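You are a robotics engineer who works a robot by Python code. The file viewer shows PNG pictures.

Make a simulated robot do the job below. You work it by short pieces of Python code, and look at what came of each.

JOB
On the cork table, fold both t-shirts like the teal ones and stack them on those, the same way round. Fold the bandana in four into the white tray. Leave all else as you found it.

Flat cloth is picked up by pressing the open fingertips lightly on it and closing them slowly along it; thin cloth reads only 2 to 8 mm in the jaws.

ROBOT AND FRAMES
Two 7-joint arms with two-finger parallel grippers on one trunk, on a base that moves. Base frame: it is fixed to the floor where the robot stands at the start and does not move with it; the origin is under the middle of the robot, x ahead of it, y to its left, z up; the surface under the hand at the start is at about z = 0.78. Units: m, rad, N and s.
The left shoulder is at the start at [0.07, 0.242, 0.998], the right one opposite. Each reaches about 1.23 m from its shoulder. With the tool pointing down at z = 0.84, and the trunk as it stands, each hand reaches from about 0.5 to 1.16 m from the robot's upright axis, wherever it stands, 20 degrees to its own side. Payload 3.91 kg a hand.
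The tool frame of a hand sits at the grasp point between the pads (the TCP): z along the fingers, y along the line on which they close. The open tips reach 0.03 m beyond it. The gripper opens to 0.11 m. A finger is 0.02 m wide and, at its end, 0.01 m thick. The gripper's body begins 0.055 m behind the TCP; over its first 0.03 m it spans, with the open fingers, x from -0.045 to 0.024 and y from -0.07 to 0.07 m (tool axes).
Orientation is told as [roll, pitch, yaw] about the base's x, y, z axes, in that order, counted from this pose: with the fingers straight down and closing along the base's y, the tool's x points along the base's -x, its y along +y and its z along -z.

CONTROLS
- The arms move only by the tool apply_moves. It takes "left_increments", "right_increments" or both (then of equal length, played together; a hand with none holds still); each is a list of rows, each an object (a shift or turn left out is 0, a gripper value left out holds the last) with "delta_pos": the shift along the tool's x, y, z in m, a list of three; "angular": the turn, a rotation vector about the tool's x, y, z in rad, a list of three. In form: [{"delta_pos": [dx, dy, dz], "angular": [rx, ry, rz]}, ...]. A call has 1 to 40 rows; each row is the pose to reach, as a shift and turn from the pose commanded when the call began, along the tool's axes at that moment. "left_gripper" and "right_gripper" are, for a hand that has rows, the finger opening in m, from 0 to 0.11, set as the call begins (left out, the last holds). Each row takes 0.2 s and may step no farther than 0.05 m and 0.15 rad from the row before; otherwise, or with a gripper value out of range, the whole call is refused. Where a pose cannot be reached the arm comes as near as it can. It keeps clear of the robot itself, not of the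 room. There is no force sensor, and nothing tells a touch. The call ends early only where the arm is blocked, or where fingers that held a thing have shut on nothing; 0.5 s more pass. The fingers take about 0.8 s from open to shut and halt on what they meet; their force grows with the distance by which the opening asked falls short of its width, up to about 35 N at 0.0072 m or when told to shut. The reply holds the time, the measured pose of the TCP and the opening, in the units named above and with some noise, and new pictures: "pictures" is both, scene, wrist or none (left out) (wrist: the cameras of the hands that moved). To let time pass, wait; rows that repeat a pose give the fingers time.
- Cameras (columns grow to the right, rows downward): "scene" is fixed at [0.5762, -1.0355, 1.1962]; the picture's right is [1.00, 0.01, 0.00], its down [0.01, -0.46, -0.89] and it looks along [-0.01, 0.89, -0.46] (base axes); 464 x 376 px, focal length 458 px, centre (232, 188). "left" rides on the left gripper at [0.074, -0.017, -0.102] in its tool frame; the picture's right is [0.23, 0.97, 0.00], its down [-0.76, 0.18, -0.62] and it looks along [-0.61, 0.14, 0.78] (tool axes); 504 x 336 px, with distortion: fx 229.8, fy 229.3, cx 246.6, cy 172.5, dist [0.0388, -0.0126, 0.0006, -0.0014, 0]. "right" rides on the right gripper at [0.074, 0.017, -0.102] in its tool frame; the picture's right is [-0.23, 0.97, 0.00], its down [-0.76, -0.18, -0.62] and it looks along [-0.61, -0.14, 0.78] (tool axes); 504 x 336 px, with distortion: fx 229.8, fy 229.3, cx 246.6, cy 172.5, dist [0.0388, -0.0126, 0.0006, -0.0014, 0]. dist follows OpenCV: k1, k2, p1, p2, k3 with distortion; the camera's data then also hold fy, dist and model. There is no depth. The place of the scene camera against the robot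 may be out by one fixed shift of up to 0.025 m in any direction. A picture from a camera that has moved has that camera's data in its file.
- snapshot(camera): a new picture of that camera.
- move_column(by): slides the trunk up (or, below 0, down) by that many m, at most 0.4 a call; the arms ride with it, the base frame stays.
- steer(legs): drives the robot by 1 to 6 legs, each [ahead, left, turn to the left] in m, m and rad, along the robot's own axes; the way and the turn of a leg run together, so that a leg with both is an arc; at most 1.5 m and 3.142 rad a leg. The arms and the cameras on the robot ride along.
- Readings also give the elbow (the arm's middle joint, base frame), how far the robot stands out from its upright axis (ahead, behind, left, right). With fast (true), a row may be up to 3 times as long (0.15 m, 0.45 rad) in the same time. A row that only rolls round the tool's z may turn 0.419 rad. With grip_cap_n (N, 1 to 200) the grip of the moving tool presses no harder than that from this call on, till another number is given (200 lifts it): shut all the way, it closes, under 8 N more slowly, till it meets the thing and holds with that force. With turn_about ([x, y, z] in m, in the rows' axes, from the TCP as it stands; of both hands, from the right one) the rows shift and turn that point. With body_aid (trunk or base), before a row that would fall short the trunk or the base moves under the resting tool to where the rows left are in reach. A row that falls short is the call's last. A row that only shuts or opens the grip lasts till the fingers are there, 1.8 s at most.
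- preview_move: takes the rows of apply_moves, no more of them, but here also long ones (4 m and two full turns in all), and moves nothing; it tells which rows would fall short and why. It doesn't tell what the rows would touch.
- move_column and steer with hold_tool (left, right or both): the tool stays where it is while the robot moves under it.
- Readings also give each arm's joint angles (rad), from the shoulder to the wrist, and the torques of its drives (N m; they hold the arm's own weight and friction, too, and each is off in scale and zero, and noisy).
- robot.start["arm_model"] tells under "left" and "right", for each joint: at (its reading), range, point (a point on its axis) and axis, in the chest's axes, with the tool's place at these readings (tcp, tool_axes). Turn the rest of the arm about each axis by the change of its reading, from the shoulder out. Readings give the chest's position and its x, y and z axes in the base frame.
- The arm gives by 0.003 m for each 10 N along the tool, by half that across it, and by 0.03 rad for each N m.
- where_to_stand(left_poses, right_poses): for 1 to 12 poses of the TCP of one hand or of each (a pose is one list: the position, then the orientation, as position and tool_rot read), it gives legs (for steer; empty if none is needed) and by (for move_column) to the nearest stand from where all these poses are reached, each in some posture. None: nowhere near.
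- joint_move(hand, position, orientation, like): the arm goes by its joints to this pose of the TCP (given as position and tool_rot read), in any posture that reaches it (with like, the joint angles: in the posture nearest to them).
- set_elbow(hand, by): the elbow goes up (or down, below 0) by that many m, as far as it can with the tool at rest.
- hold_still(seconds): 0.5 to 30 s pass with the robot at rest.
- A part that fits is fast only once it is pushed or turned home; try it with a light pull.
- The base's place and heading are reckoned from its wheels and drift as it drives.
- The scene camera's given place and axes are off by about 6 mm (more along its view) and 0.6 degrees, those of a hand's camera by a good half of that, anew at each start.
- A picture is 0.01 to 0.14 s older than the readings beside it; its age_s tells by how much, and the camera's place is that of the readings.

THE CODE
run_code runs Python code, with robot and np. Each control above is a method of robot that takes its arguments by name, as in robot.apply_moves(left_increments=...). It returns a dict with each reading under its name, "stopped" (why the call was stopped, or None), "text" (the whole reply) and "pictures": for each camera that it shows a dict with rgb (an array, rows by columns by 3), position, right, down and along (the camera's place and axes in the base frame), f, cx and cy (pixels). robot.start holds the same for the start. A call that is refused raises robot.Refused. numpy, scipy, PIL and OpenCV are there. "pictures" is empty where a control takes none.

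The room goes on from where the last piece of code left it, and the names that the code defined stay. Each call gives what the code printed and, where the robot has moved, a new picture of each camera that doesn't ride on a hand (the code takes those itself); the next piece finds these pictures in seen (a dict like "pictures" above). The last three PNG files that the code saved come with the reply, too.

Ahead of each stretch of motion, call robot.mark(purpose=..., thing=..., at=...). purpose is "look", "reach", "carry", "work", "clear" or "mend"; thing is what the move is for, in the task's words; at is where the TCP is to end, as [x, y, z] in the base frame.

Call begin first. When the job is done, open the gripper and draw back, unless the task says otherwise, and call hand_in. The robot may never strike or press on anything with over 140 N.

Request:
begin()

```text
The code runs in /workdir/runs/start0.
clock: 0.0
left_position: [0.7394, 0.0215, 1.0299]
left_tool_rot: [0.002, 0.002, 0.0]
left_opening: 0.1099
left_joint angles: [1.56, 0.45, -1.117, 1.731, 1.632, -2.012, 1.292]
left_joint torques: [44.95, 0.38, 12.47, -1.97, -0.27, -0.08, -0.33]
left_elbow: [0.572, 0.448, 1.009]
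right_position: [0.5469, -0.5826, 0.9555]
right_tool_rot: [0.002, 0.002, -0.002]
right_opening: 0.1099
right_joint angles: [0.361, 1.604, -0.065, 2.068, -1.403, 1.812, -2.63]
right_joint torques: [18.1, 39.05, 16.93, -2.86, 0.02, 0.15, 0.25]
right_elbow: [0.099, -0.783, 1.026]
trunk travel left (down, up): [-0.443, 0.497]
robot x, y, heading: [0.0013, 0.0024, -0.005]
stands out: [0.8, 0.27, 0.54, 0.87]
chest position: [0.0079, -0.0035, 0.9972]
chest axes: [[1.0, 0.0, -0.008], [0.0, 1.0, 0.0036], [0.008, -0.0035, 1.0]]
at 0 s; pictures: scene
```

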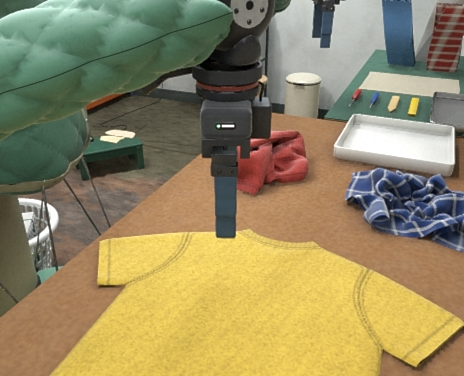

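```python
from PIL import Image
import json
print(robot.start.keys())
for k,v in robot.start.items():
    if k not in ('pictures','text'): print(k, v)
def save(p,name,scale=2):
    im=Image.fromarray(p['rgb']); im=im.resize((im.width*scale,im.height*scale),Image.LANCZOS); im.save(name)
S={}
for c in ['scene','left','right']:
    r=robot.snapshot(camera=c)
    print(r.keys())
    p=r['pictures'][c]; S[c]=p
    print({k:v for k,v in p.items() if k!='rgb'})
    save(p,c+'.png')
```

```text
dict_keys(['stopped', 'text', 'clock', 'left_position', 'left_tool_rot', 'left_opening', 'left_joint angles', 'left_joint torques', 'left_elbow', 'right_position', 'right_tool_rot', 'right_opening', 'right_joint angles', 'right_joint torques', 'right_elbow', 'trunk travel left (down, up)', 'robot x, y, heading', 'stands out', 'chest position', 'chest axes', 'pictures', 'arm_model'])
stopped None
clock 0.0
left_position [0.7394, 0.0215, 1.0299]
left_tool_rot [0.002, 0.002, 0.0]
left_opening 0.1099
left_joint angles [1.56, 0.45, -1.117, 1.731, 1.632, -2.012, 1.292]
left_joint torques [44.95, 0.38, 12.47, -1.97, -0.27, -0.08, -0.33]
left_elbow [0.572, 0.448, 1.009]
right_position [0.5469, -0.5826, 0.9555]
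right_tool_rot [0.002, 0.002, -0.002]
right_opening 0.1099
right_joint angles [0.361, 1.604, -0.065, 2.068, -1.403, 1.812, -2.63]
right_joint torques [18.1, 39.05, 16.93, -2.86, 0.02, 0.15, 0.25]
right_elbow [0.099, -0.783, 1.026]
trunk travel left (down, up) [-0.443, 0.497]
robot x, y, heading [0.0013, 0.0024, -0.005]
stands out [0.8, 0.27, 0.54, 0.87]
chest position [0.0079, -0.0035, 0.9972]
chest axes [[1.0, 0.0, -0.008], [0.0, 1.0, 0.0036], [0.008, -0.0035, 1.0]]
arm_model {'left': {'at': [1.5612, 0.45012, -1.11719, 1.73102, 1.63206, -2.01254, 1.29207], 'range': [[-1.15192, 2.96706], [-0.40143, 2.56563], [-2.56563, 2.56563], [0.03491, 2.51327], [-2.86234, 2.86234], [-2.00713, 2.00713], [-3.00197, 3.00197]], 'point': [[0.062, 0.1594, 0.0007], [0.0621, 0.246, 0.0004], [0.2081, 0.3166, -0.0001], [0.5635, 0.4513, 0.0151], [0.6377, 0.324, 0.0871], [0.7202, 0.0297, 0.2348], [0.721, 0.0295, 0.1798]], 'axis': [[0.0, -1.0, 0.0035], [0.0017, 0.0035, 1.0], [-0.9004, -0.435, 0.003], [0.1891, -0.3977, -0.8978], [-0.2431, 0.8669, -0.4352], [-0.9612, -0.2756, -0.0121], [-0.014, 0.0048, 0.9999]], 'slides': [False, False, False, False, False, False, False], 'tcp': [0.7229, 0.0288, 0.0448], 'tool_axes': [[-0.9999, -0.0004, -0.014], [-0.0004, 1.0, -0.0048], [0.014, -0.0048, -0.9999]]}, 'right': {'at': [0.36163, 1.60448, -0.06528, 2.06769, -1.40272, 1.81078, -2.63021], 'range': [[-1.15192, 2.96706], [-0.40143, 2.56563], [-2.56563, 2.56563], [0.03491, 2.51327], [-2.86234, 2.86234], [-2.00713, 2.00713], [-3.00197, 3.00197]], 'point': [[0.062, -0.1523, 0.0018], [0.062, -0.239, 0.0021], [0.0601, -0.4011, 0.0077], [0.0909, -0.7794, 0.0321], [0.2423, -0.7361, 0.0779], [0.5289, -0.5747, 0.1617], [0.5297, -0.575, 0.1067]], 'axis': [[0.0, -1.0, 0.0035], [-0.9325, -0.0013, -0.3612], [-0.0122, -0.9993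, 0.0349], [-0.2994, 0.0369, 0.9534], [0.8445, 0.4754, 0.2468], [-0.488, 0.8728, -0.0116], [0.0138, -0.0055, -0.9999]], 'slides': [False, False, False, False, False, False, False], 'tcp': [0.5315, -0.5758, -0.0283], 'tool_axes': [[-0.9999, 0.0015, -0.0138], [0.0016, 1.0, -0.0055], [0.0138, -0.0055, -0.9999]]}}
dict_keys(['stopped', 'text', 'taken', 'pictures'])
{'position': array([ 0.5762, -1.0355,  1.1962]), 'right': array([0.9999, 0.0125, 0.    ]), 'down': array([ 0.0058, -0.4617, -0.887 ]), 'along': array([-0.0111,  0.887 , -0.4617]), 'f': 458.1, 'cx': 232.0, 'cy': 188.0, 'age_s': 0.04}
dict_keys(['stopped', 'text', 'taken', 'pictures'])
{'position': array([0.6654, 0.0045, 1.1321]), 'right': array([-0.2271,  0.9738,  0.0014]), 'down': array([0.7622, 0.1768, 0.6226]), 'along': array([ 0.6061,  0.1425, -0.7825]), 'f': 229.8, 'cx': 246.6, 'cy': 172.5, 'fy': 229.3, 'dist': array([ 0.0388, -0.0126,  0.0006, -0.0014,  0.    ]), 'model': 'radial', 'age_s': 0.021}
dict_keys(['stopped', 'text', 'taken', 'pictures'])
{'position': array([ 0.4724, -0.5654,  1.0576]), 'right': array([2.292e-01, 9.734e-01, 2.000e-04]), 'down': array([ 0.762 , -0.1795,  0.6223]), 'along': array([ 0.6058, -0.1424, -0.7828]), 'f': 229.8, 'cx': 246.6, 'cy': 172.5, 'fy': 229.3, 'dist': array([ 0.0388, -0.0126,  0.0006, -0.0014,  0.    ]), 'model': 'radial', 'age_s': 0.046}
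at 0 s; pictures: scene.png, left.png, right.png
```

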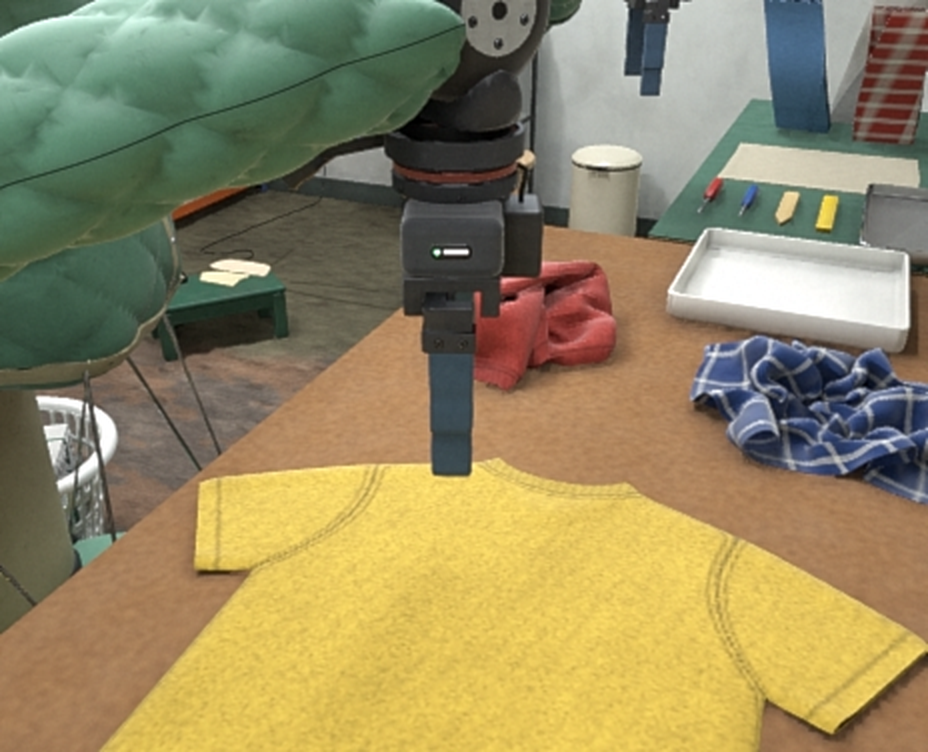

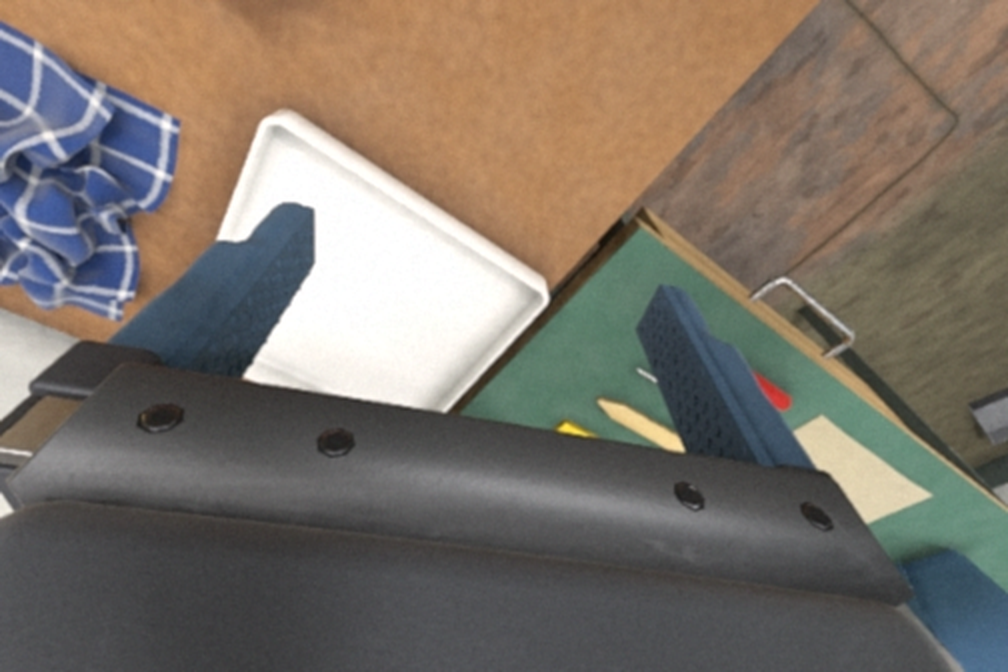

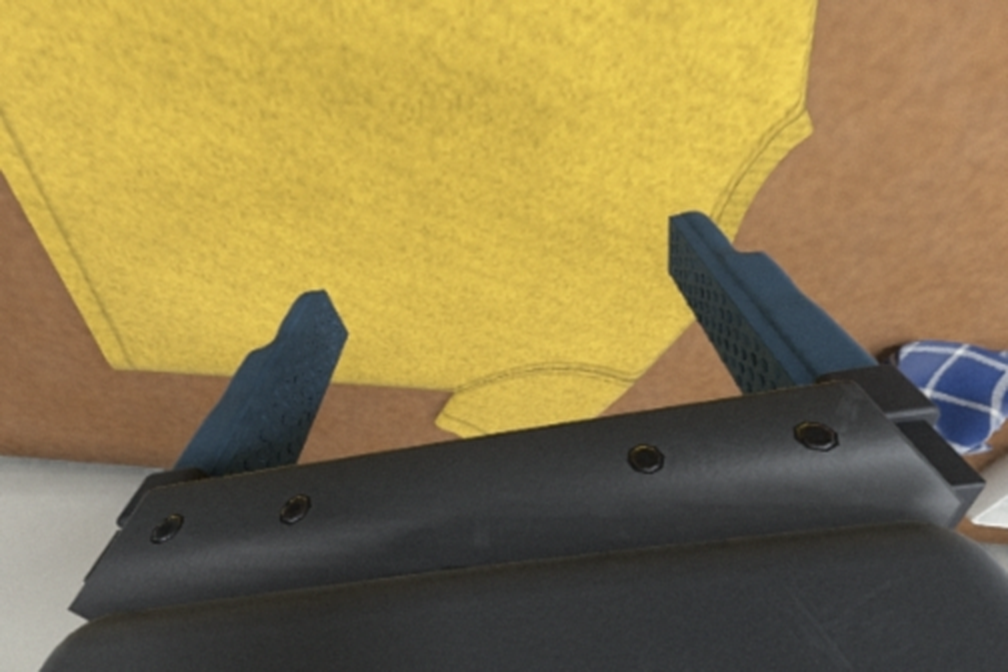

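```python
import cv2
from scipy.spatial.transform import Rotation as Rot
ZT=0.78
def proj(p,P):
    P=np.asarray(P,float); d=P-np.array(p['position'])
    x=d@np.array(p['right']); y=d@np.array(p['down']); z=d@np.array(p['along'])
    zz=np.where(z>1e-3,z,np.nan)
    x=x/zz; y=y/zz
    if 'dist' in p:
        k1,k2,p1,p2,k3=p['dist']; r2=x*x+y*y
        rad=1+k1*r2+k2*r2*r2+k3*r2**3
        xd=x*rad+2*p1*x*y+p2*(r2+2*x*x); yd=y*rad+p1*(r2+2*y*y)+2*p2*x*y
        xd=np.where(r2<3.2,xd,np.nan)
        x,y=xd,yd
    return np.stack([p['cx']+p['f']*x,p['cy']+p.get('fy',p['f'])*y],-1)
def ray(p,u,v):
    x=(u-p['cx'])/p['f']; y=(v-p['cy'])/p.get('fy',p['f'])
    if 'dist' in p:
        K=np.array([[p['f'],0,p['cx']],[0,p['fy'],p['cy']],[0,0,1]])
        x,y=cv2.undistortPointsIter(np.array([[[u,v]]],float),K,np.array(p['dist']),None,None,(3,50,1e-9))[0,0]
    d=np.array(p['right'])*x+np.array(p['down'])*y+np.array(p['along'])
    return np.array(p['position']),d/np.linalg.norm(d)
def onz(p,u,v,z=None):
    z=ZT if z is None else z
    o,d=ray(p,u,v); return o+d*(z-o[2])/d[2]
from PIL import ImageDraw
def ortho(p,xr=(0.2,1.3),yr=(-1.3,0.5),res=0.002,z=None):
    # image: up = +x, left = +y
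    z=ZT if z is None else z
    xs=np.arange(xr[1],xr[0],-res); ys=np.arange(yr[1],yr[0],-res)
    X,Y=np.meshgrid(xs,ys,indexing='ij')
    uv=proj(p,np.stack([X,Y,np.full_like(X,z)],-1))
    uv=np.nan_to_num(uv,nan=-10).astype(np.float32)
    return cv2.remap(p['rgb'],uv[...,0],uv[...,1],cv2.INTER_CUBIC,borderValue=(0,0,0))
def grid(img,xr,yr,res,step=0.1,name=None):
    im=Image.fromarray(img).convert('RGB'); d=ImageDraw.Draw(im,'RGBA')
    for x in np.arange(np.ceil(xr[0]/step)*step,xr[1],step):
        r=(xr[1]-x)/res; d.line([(0,r),(im.width,r)],fill=(255,255,255,70)); d.text((2,r-11),'%.2f'%x,fill=(0,255,255,255))
    for y in np.arange(np.ceil(yr[0]/step)*step,yr[1],step):
        c=(yr[1]-y)/res; d.line([(c,0),(c,im.height)],fill=(255,255,255,70)); d.text((c+2,2),'%.2f'%y,fill=(0,255,255,255))
    if name: im.save(name)
    return im
def omap(p,name,xr=(0.2,1.3),yr=(-1.3,0.5),res=0.0015,z=None,step=0.1):
    return grid(ortho(p,xr,yr,res,z),xr,yr,res,step,name)
for c in S: omap(S[c],'o_'+c+'.png')
```

```text
at 0 s; pictures: o_scene.png, o_left.png, o_right.png
```

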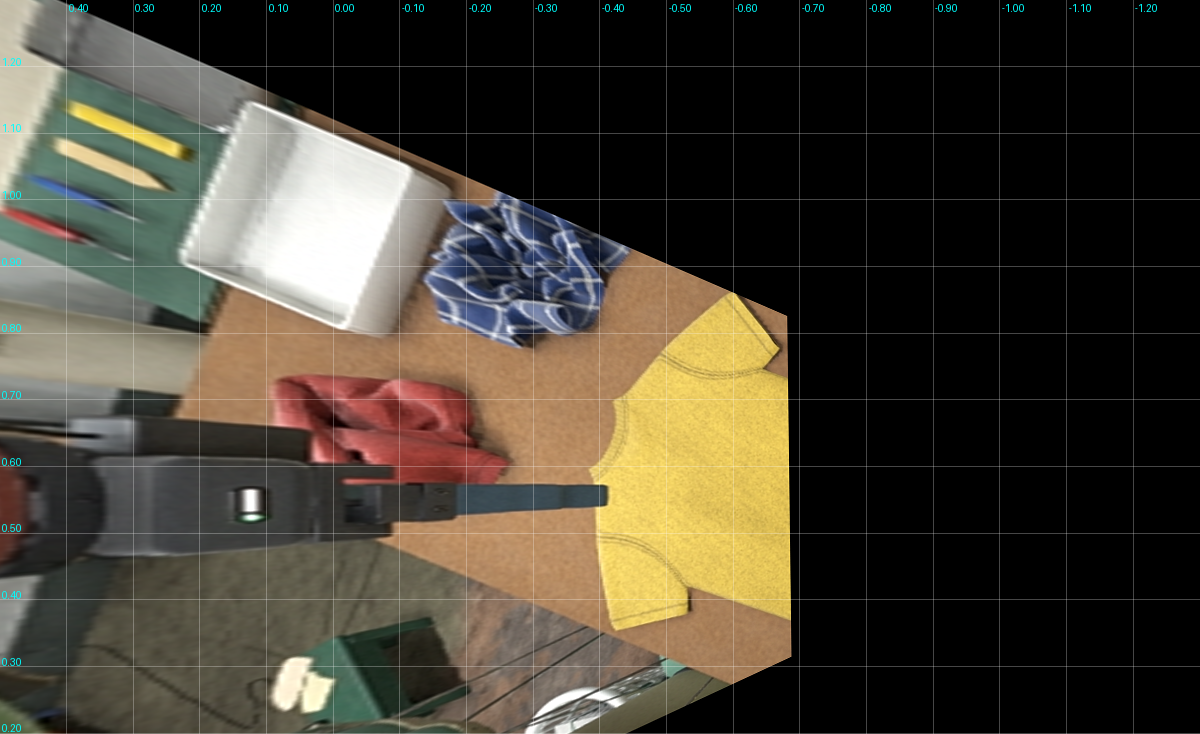

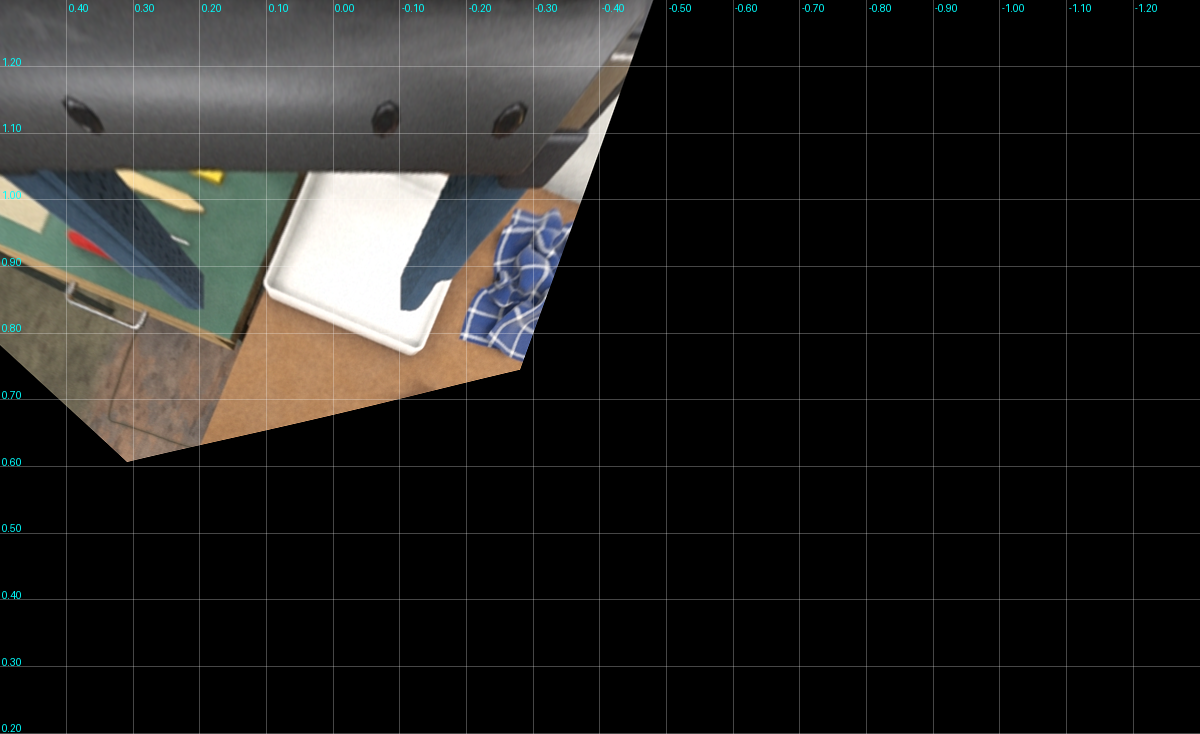

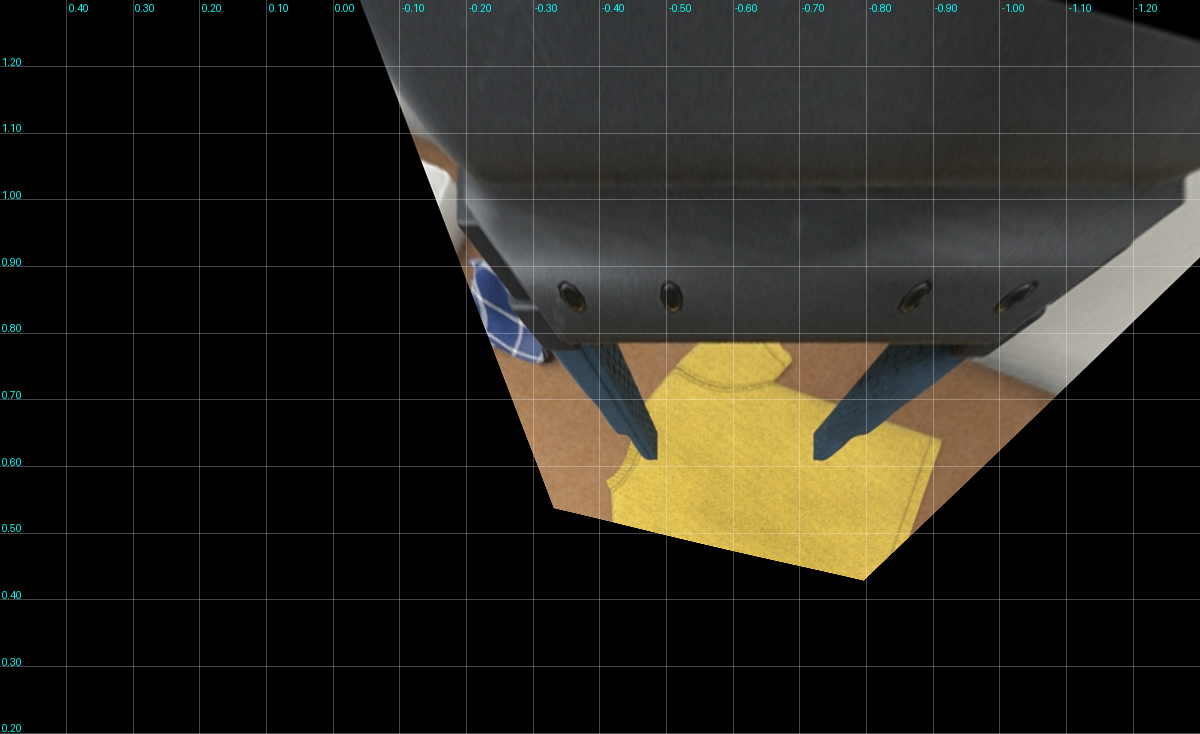

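```python
import time
R0=np.diag([-1.,1,-1])
def rpy2R(r): return Rot.from_euler('xyz',r).as_matrix()@R0
def R2rpy(R): return Rot.from_matrix(R@R0.T).as_euler('xyz')
LAST=dict(robot.start)
CMD={}
def sync(r,hands=('left','right')):
    for h in hands: CMD[h]=(np.array(r[h+'_position'],float),rpy2R(r[h+'_tool_rot']))
sync(robot.start)
from scipy.spatial.transform import Slerp
def lerp_pose(a,b,t):
    dR=Rot.from_matrix(b[1]@a[1].T).as_rotvec()
    return (a[0]+(b[0]-a[0])*t, Rot.from_rotvec(dR*t).as_matrix()@a[1])
def nsteps(a,b,ds,da):
    return max(1,int(np.ceil(max(np.linalg.norm(b[0]-a[0])/ds, Rot.from_matrix(b[1]@a[1].T).magnitude()/da)-1e-9)))
def torows(h,poses):
    p0,Rc=CMD[h]
    return [{'delta_pos':[float(x) for x in Rc.T@(p-p0)],'angular':[float(x) for x in Rot.from_matrix(Rc.T@R).as_rotvec()]} for p,R in poses]
def show(r):
    print('t',r.get('clock'),'stopped',r['stopped'])
    for h in ('left','right'):
        if h+'_position' in r: print(' ',h,r[h+'_position'],r[h+'_tool_rot'],'open',r[h+'_opening'],'elbow',r[h+'_elbow'])
def play(L=None,R=None,lg=None,rg=None,quiet=False,**kw):
    global LAST
    n=len(L) if L is not None else len(R)
    i=0
    while i<n:
        a=dict(kw); j=min(n,i+40)
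        if L is not None:
            a['left_increments']=torows('left',L[i:j])
            if lg is not None: a['left_gripper']=lg
        if R is not None:
            a['right_increments']=torows('right',R[i:j])
            if rg is not None: a['right_gripper']=rg
        r=robot.apply_moves(**a); LAST=r
        if L is not None: CMD['left']=L[j-1]
        if R is not None: CMD['right']=R[j-1]
        if r['stopped']:
            print('STOPPED',r['text']); sync(r,[h for h,x in (('left',L),('right',R)) if x is not None]); break
        i=j
    if not quiet: show(r)
    return r
def paths(L=None,R=None,ds=0.04,da=0.12):
    # L,R: lists of waypoints (p,R) of equal length; ds may be list
    m=len(L) if L is not None else len(R)
    out={'left':[],'right':[]}; cur={h:CMD[h] for h in out}
    W={'left':L,'right':R}
    for k in range(m):
        d=ds[k] if hasattr(ds,'__len__') else ds
        n=max(nsteps(cur[h],W[h][k],d,da) for h in W if W[h] is not None)
        for h in W:
            if W[h] is None: continue
            out[h]+=[lerp_pose(cur[h],W[h][k],(i+1)/n) for i in range(n)]
            cur[h]=W[h][k]
    return (out['left'] if L is not None else None),(out['right'] if R is not None else None)
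def go(L=None,R=None,lg=None,rg=None,ds=0.04,da=0.12,**kw):
    l,r=paths(L,R,ds,da); return play(l,r,lg,rg,**kw)
def prev(L=None,R=None):
    a={}
    if L is not None: a['left_increments']=torows('left',L)
    if R is not None: a['right_increments']=torows('right',R)
    r=robot.preview_move(**a); print(r['text']); return r
def P(x,y,z,r=0,p=0,yw=0): return (np.array([x,y,z],float),rpy2R([r,p,yw]))
def snap(c):
    return robot.snapshot(camera=c)['pictures'][c]
tgt=P(0.36,-0.76,1.25,0,0.1,-0.7)
prev(R=[tgt])
```

```text
every row is in reach
at 0 s; pictures: scene
```

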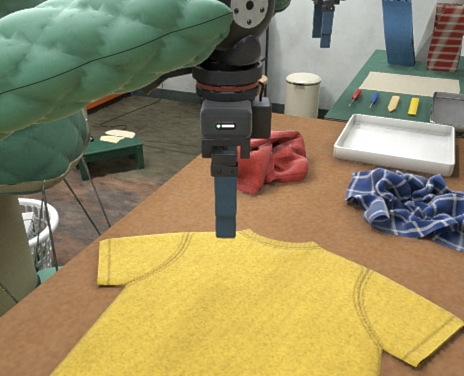

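```python
tgt=P(0.42,-0.72,1.25,0,0.1,-0.8)
robot.mark(purpose='look',thing='teal t-shirts',at=list(tgt[0]))
r=go(R=[tgt])
p=snap('right'); save(p,'right.png'); A1=p
omap(p,'o_right.png',xr=(-0.2,1.1),yr=(-1.9,-0.1))
```

```text
STOPPED clock: 3.5
left_position: [0.7395, 0.0214, 1.0289]
left_tool_rot: [0.003, 0.004, 0.0]
left_opening: 0.1099
left_joint angles: [1.56, 0.449, -1.119, 1.728, 1.632, -2.012, 1.29]
left_joint torques: [44.43, 0.59, 12.75, -2.21, -0.31, -0.08, -0.32]
left_elbow: [0.5719, 0.447, 1.008]
right_position: [0.4149, -0.7164, 1.2321]
right_tool_rot: [-0.002, 0.106, -0.789]
right_opening: 0.1099
right_joint angles: [0.518, 2.239, -0.269, 1.721, -0.869, 1.859, -2.382]
right_joint torques: [4.49, 35.31, 15.14, -10.15, 0.21, 0.29, 0.23]
right_elbow: [-0.061, -0.673, 1.299]
right joints allow a turn about the tool's z of: [5.585, -0.698]
trunk travel left (down, up): [-0.442, 0.498]
robot x, y, heading: [0.0013, 0.0023, -0.005]
stands out: [0.8, 0.27, 0.54, 0.79]
chest position: [0.0067, -0.0037, 0.9964]
chest axes: [[1.0, 0.0001, -0.0067], [-0.0001, 1.0, 0.0036], [0.0067, -0.0036, 1.0]]
stopped in row 9 (right hand): the arm was blocked; the commanded pose is now the measured one
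t 3.5 stopped stopped in row 9 (right hand): the arm was blocked; the commanded pose is now the measured one
  left [0.7395, 0.0214, 1.0289] [0.003, 0.004, 0.0] open 0.1099 elbow [0.5719, 0.447, 1.008]
  right [0.4149, -0.7164, 1.2321] [-0.002, 0.106, -0.789] open 0.1099 elbow [-0.061, -0.673, 1.299]
at 3 s; pictures: scene, right.png, o_right.png
```

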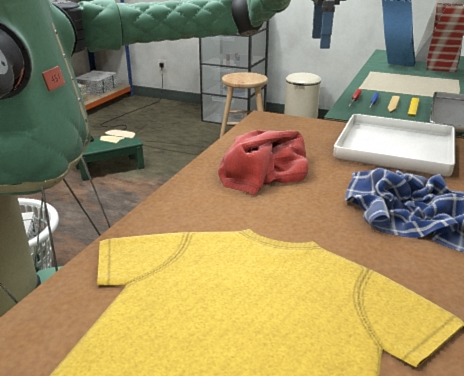

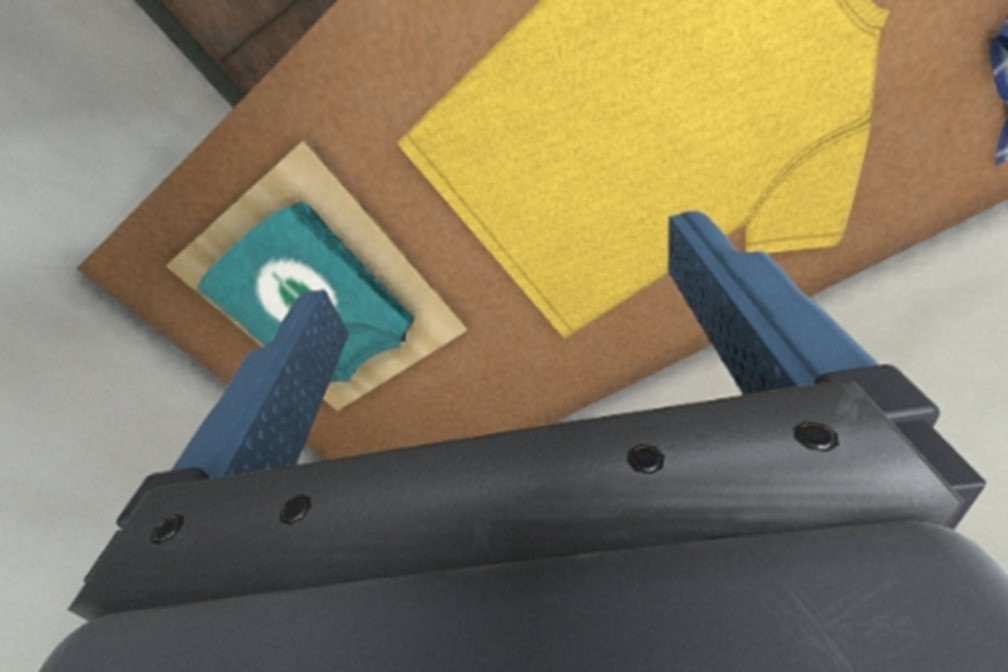

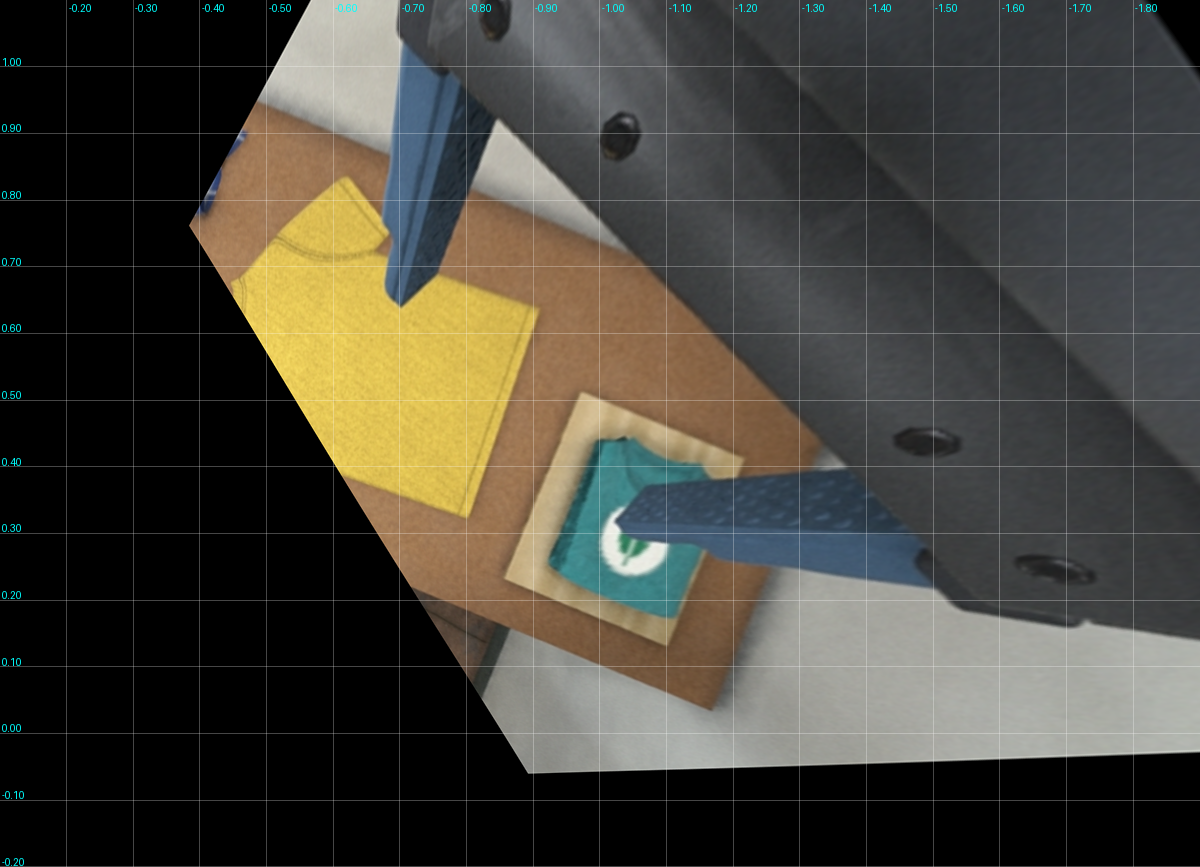

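```python
def Rzx(z,x):
    z=np.array(z,float); z/=np.linalg.norm(z); x=np.array(x,float); x=x-z*(x@z); x/=np.linalg.norm(x)
    return np.stack([x,np.cross(z,x),z],1)
AM=robot.start['arm_model']
def fk(h,q,r=None):
    r=r or LAST
    m=AM[h]; Rm=np.eye(3); t=np.zeros(3); pts=[]
    for i in range(7):
        a=np.array(m['axis'][i]); a/=np.linalg.norm(a); p0=np.array(m['point'][i])
        pts.append(Rm@p0+t)
        Ri=Rot.from_rotvec(a*(q[i]-m['at'][i])).as_matrix()
        t=Rm@(p0-Ri@p0)+t; Rm=Rm@Ri
    pts.append(Rm@np.array(m['tcp'])+t)
    C=np.array(r['chest axes']).T; c=np.array(r['chest position'])
    return np.array([C@p+c for p in pts]), C@Rm@np.array(m['tool_axes']).T
print(fk('right',LAST['right_joint angles'])[0].round(3))
for z,x in [((-0.3,-0.9,-0.25),(1,0,-0.3)),((-0.55,-0.8,-0.35),(0,0,-1)),((-0.45,-0.85,-0.3),(0.6,0,-0.8))]:
    t=(np.array([0.70,-0.05,1.15]),Rzx(z,x))
    print(Rot.from_matrix(t[1]@CMD['left'][1].T).magnitude())
    l,_=paths(L=[t],ds=0.05,da=0.15)
    prev(L=l)
```

```text
[[ 0.069 -0.156  0.997]
 [ 0.069 -0.243  0.997]
 [ 0.019 -0.37   1.084]
 [-0.062 -0.673  1.299]
 [ 0.087 -0.71   1.355]
 [ 0.419 -0.726  1.427]
 [ 0.415 -0.722  1.372]
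 [ 0.405 -0.712  1.238]]
3.102966632509847
every row is in reach
2.3616296423128884
every row is in reach
2.7223726960384935
every row is in reach
at 3 s; pictures: scene
```

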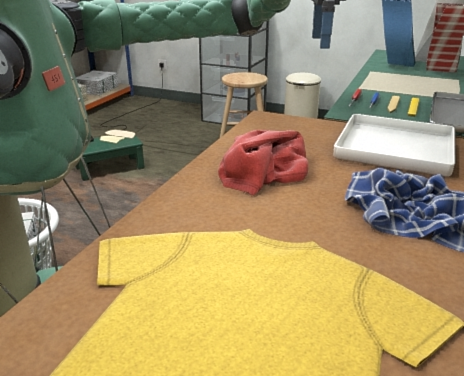

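```python
t1=(np.array([0.72,-0.02,1.22]),rpy2R([0,-0.1,-1.6]))
t2=(np.array([0.70,-0.05,1.25]),Rzx((-0.48,-0.75,-0.5),(0,0,-1)))
l,_=paths(L=[t1,t2],ds=0.05,da=0.14)
prev(L=l)
robot.mark(purpose='look',thing='space beside the right arm',at=list(t2[0]))
go(L=[t1],ds=0.04,da=0.14); B1=snap('left'); save(B1,'l1.png')
if not LAST['stopped']:
    go(L=[t2],da=0.14); B2=snap('left'); save(B2,'l2.png')
```

```text
every row is in reach
t 7.0 stopped None
  left [0.7185, -0.0189, 1.2211] [0.0, -0.1, -1.601] open 0.1099 elbow [0.519, 0.431, 1.234]
  right [0.4144, -0.716, 1.2323] [-0.002, 0.106, -0.789] open 0.1099 elbow [-0.061, -0.673, 1.299]
t 9.8 stopped None
  left [0.6984, -0.0493, 1.25] [-0.007, -1.059, -2.136] open 0.1099 elbow [0.567, 0.448, 1.066]
  right [0.4146, -0.7161, 1.2322] [-0.002, 0.106, -0.789] open 0.1099 elbow [-0.062, -0.673, 1.299]
at 10 s; pictures: scene, l1.png, l2.png
```

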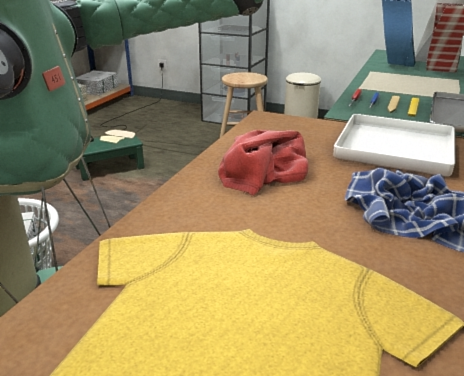

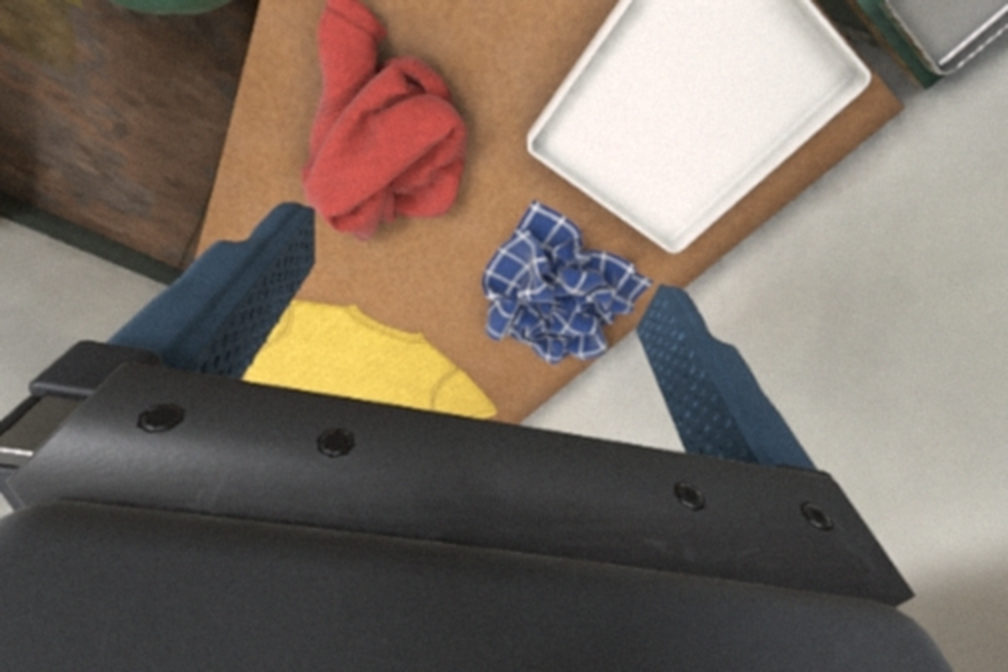

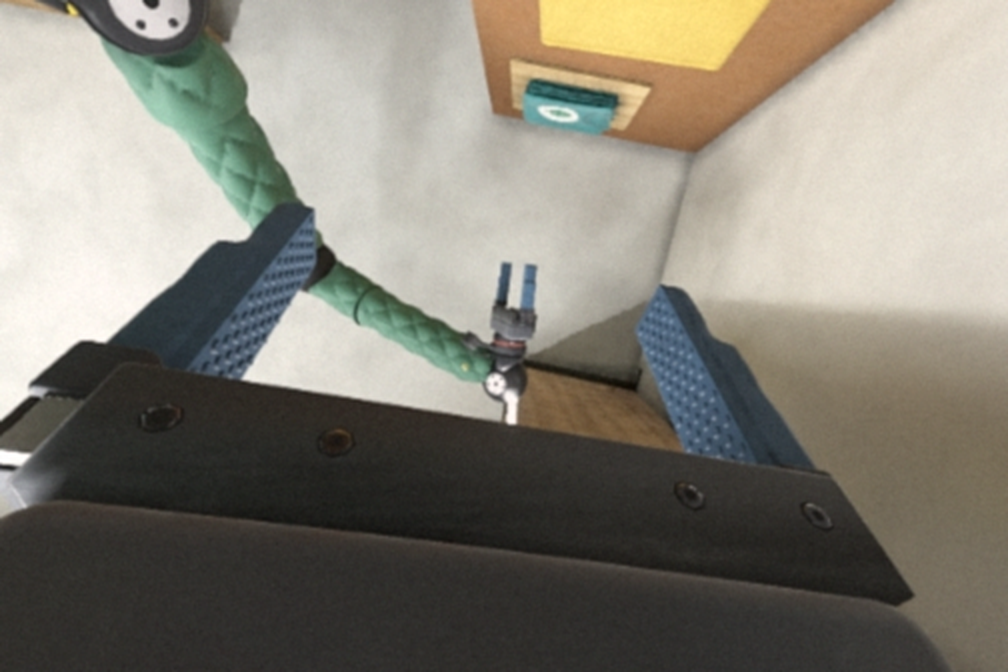

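```python
def crop(p,name,box,scale=6,rot=False):
    im=Image.fromarray(p['rgb']).crop(box); im=im.resize((im.width*scale,im.height*scale),Image.BICUBIC)
    if rot: im=im.rotate(180)
    im.save(name)
crop(B2,'c1.png',(210,120,360,240),7,True)
crop(B2,'c2.png',(230,10,350,85),8,True)
TH=np.radians(-21.5); U=np.array([np.cos(TH),np.sin(TH),0]); V=np.array([-np.sin(TH),np.cos(TH),0])
def uv(p): return np.array([p@U,p@V,p[2]])
def onplane(p,u,v,n,d):
    o,dd=ray(p,u,v); return o+dd*(d-o@n)/(dd@n)
for px in [(495,113),(697,151),(888,0),(475,0)]: print(px,uv(onz(B2,px[0]/2,px[1]/2)).round(3))
for px in [(527,362),(640,385)]: print(px,uv(onplane(B2,px[0]/2,px[1]/2,V,-1.09)).round(3))
print(uv(onplane(B2,680/2,447/2,U,1.07)))
print(uv(np.array([0.419,-0.726,1.427])))
omap(B1,'o.png',xr=(0.3,1.2),yr=(-0.7,0.3),res=0.001)
```

```text
(495, 113) [ 0.471 -1.074  0.78 ]
(697, 151) [ 1.055 -1.08   0.78 ]
(888, 0) [ 1.057 -0.381  0.78 ]
(475, 0) [ 0.477 -0.54   0.78 ]
(527, 362) [ 0.715 -1.09   1.477]
(640, 385) [ 1.07  -1.09   1.473]
[ 1.07       -0.67044381  1.51971184]
[ 0.65592485 -0.52191914  1.427     ]
at 10 s; pictures: c1.png, c2.png, o.png
```

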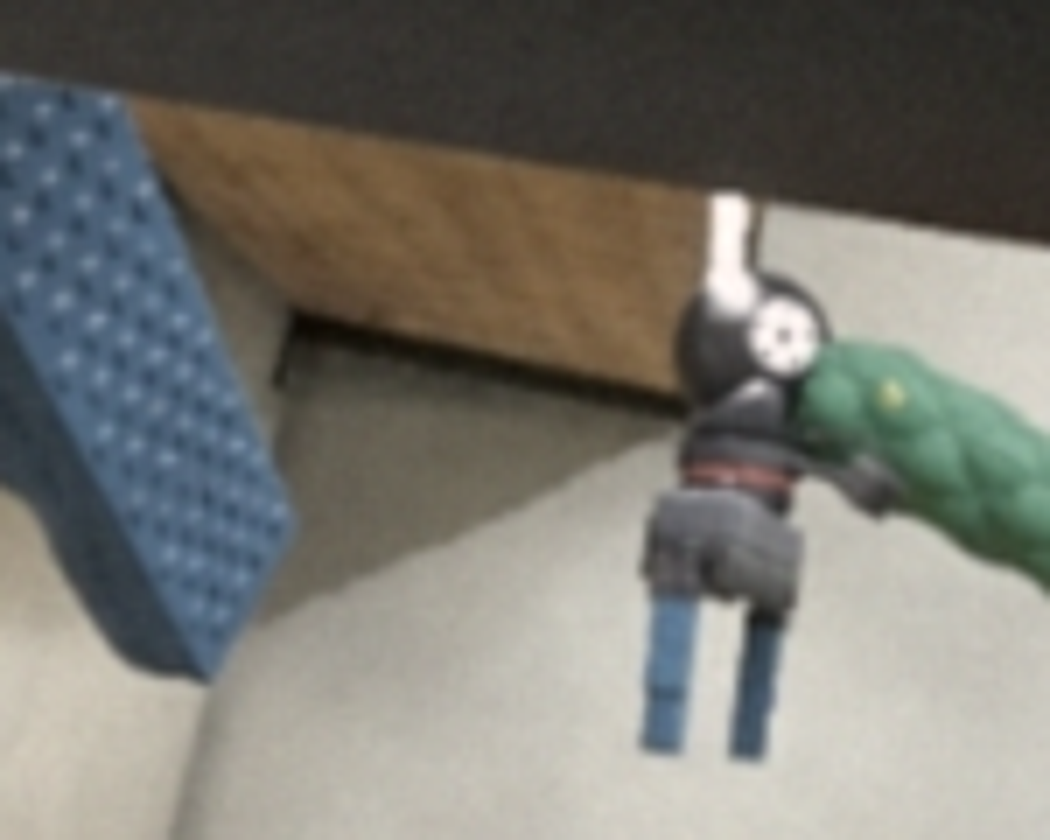

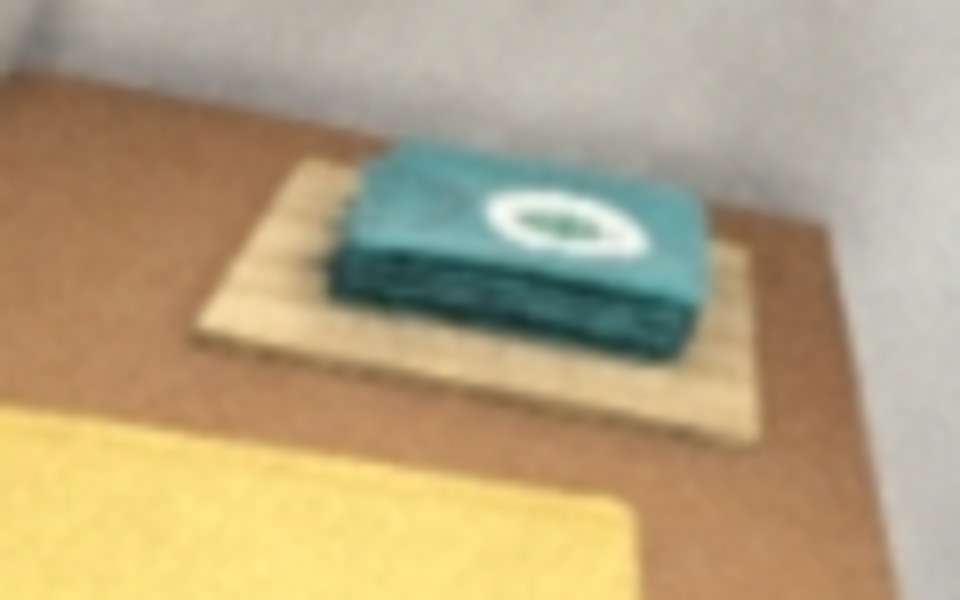

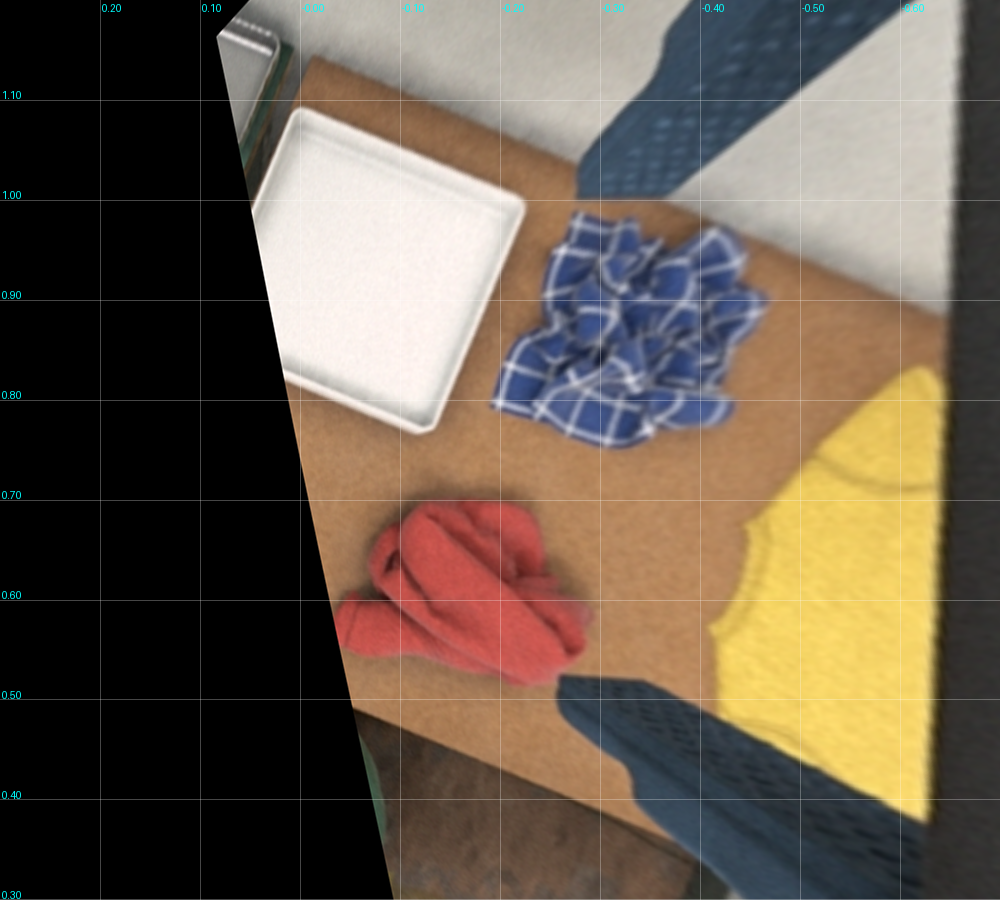

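```python
def W(u,v,z): return U*u+V*v+np.array([0,0,z])
def ortho(p,ur,vr,res,z=None):
    z=ZT if z is None else z
    us=np.arange(ur[1],ur[0],-res); vs=np.arange(vr[1],vr[0],-res)
    A,B=np.meshgrid(us,vs,indexing='ij')
    Pw=A[...,None]*U+B[...,None]*V+np.array([0,0,z])
    q=np.nan_to_num(proj(p,Pw),nan=-10).astype(np.float32)
    return cv2.remap(p['rgb'],q[...,0],q[...,1],cv2.INTER_CUBIC,borderValue=(0,0,0))
def omap(p,name,ur=(0.4,1.1),vr=(-1.1,0.45),res=0.0012,z=None,step=0.1):
    return grid(ortho(p,ur,vr,res,z),ur,vr,res,step,name)
def tri(obs):
    A=np.zeros((3,3)); b=np.zeros(3)
    for p,u,v in obs:
        o,d=ray(p,u,v); M=np.eye(3)-np.outer(d,d); A+=M; b+=M@o
    X=np.linalg.solve(A,b)
    return X,[np.round(proj(p,X)-[u,v],1) for p,u,v in obs]
crop(A1,'c1.png',(70,60,250,220),6,False)
omap(A1,'o1.png',ur=(0.4,1.1),vr=(-1.1,-0.1),res=0.001)
omap(B2,'o2.png',ur=(0.4,1.1),vr=(-1.1,-0.1),res=0.001)
```

```text
at 10 s; pictures: c1.png, o1.png, o2.png
```

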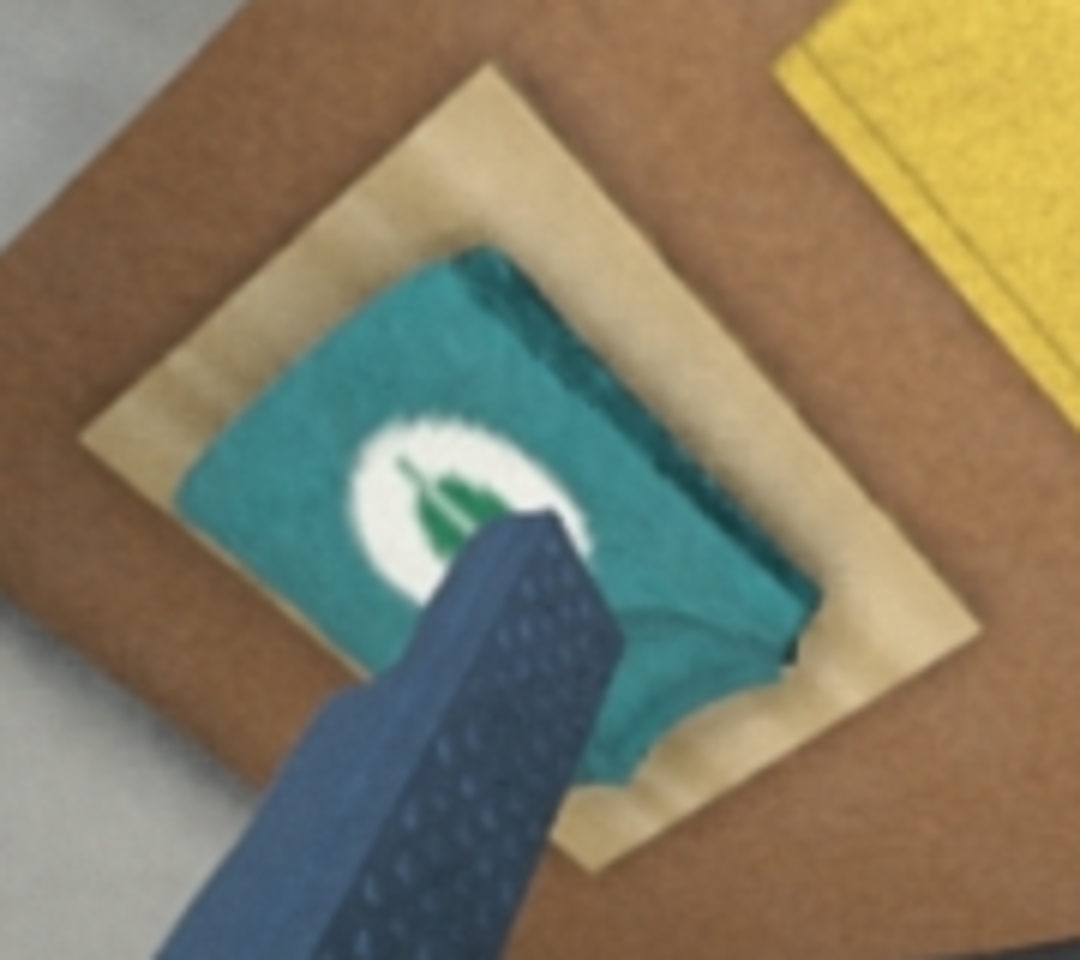

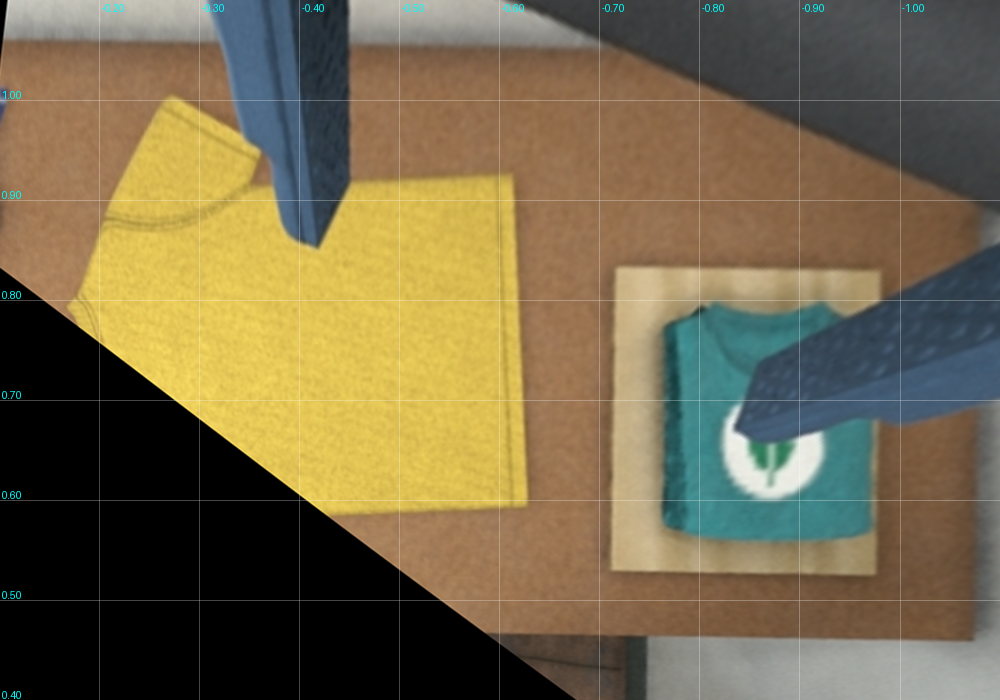

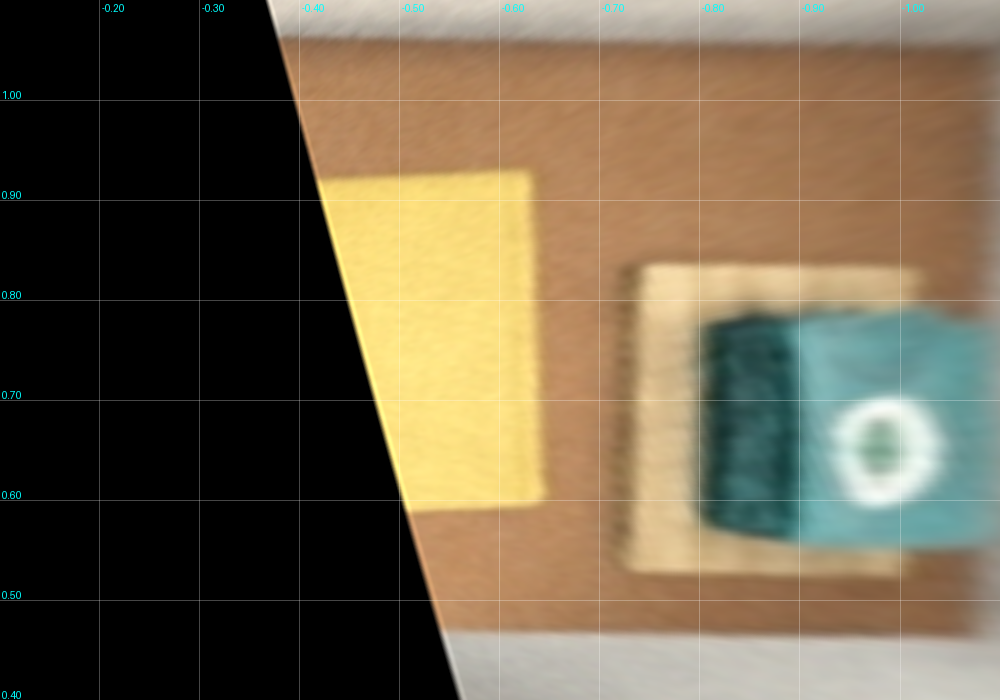

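```python
X,e=tri([(A1,148.3,145.8),(B2,279.4,57.2)]); print('logo',uv(X).round(3),e)
X,e=tri([(A1,70+490/6,60+62/6),(B2,350-760/8,85-440/8)]); print('board corner',uv(X).round(3),e)
X,e=tri([(A1,70+980/6,60+630/6),(B2,350-195/8,85-325/8)]); print('board corner',uv(X).round(3),e)
X,e=tri([(A1,199.3,71.5),(B2,350-640/8,85-505/8)]); print('(mismatch test)',uv(X).round(3),e)
X,e=tri([(A1,199.3,71.5),(B2,270.5,22)]); print('hem near',uv(X).round(3),e)
crop(B2,'c1.png',(0,0,160,110),6,True)
for px in [(115,20),(122,2),(5,7),(40,5)]:
    print(px,uv(onplane(B2,px[0],px[1],V,-1.09)).round(2),uv(onplane(B2,px[0],px[1],V,-0.7)).round(2))
omap(B1,'o1.png',ur=(-0.4,0.8),vr=(-1.2,0.5),res=0.002,z=0)
omap(A1,'o2.png',ur=(0.4,1.0),vr=(-1.1,-0.5),res=0.0007,z=0.83,step=0.05)
```

```text
logo [ 0.651 -0.828  0.836] [array([1.3, 1.6]), array([-0.9, -0.3])]
board corner [ 0.534 -0.705  0.793] [array([0.2, 0.3]), array([-0.2, -0. ])]
board corner [ 0.831 -0.71   0.796] [array([0.5, 0.8]), array([-0.5, -0.4])]
(mismatch test) [ 0.597 -0.622  0.791] [array([-0.1, -0.1]), array([0.1, 0. ])]
hem near [ 0.598 -0.622  0.791] [array([0.2, 0.3]), array([-0.2, -0. ])]
(115, 20) [-0.34 -1.09  0.72] [-0.06 -0.7   0.86]
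(122, 2) [-0.31 -1.09  0.62] [-0.04 -0.7   0.79]
(5, 7) [-1.03 -1.09  0.77] [-0.56 -0.7   0.89]
(40, 5) [-0.81 -1.09  0.72] [-0.4  -0.7   0.86]
at 10 s; pictures: c1.png, o1.png, o2.png
```

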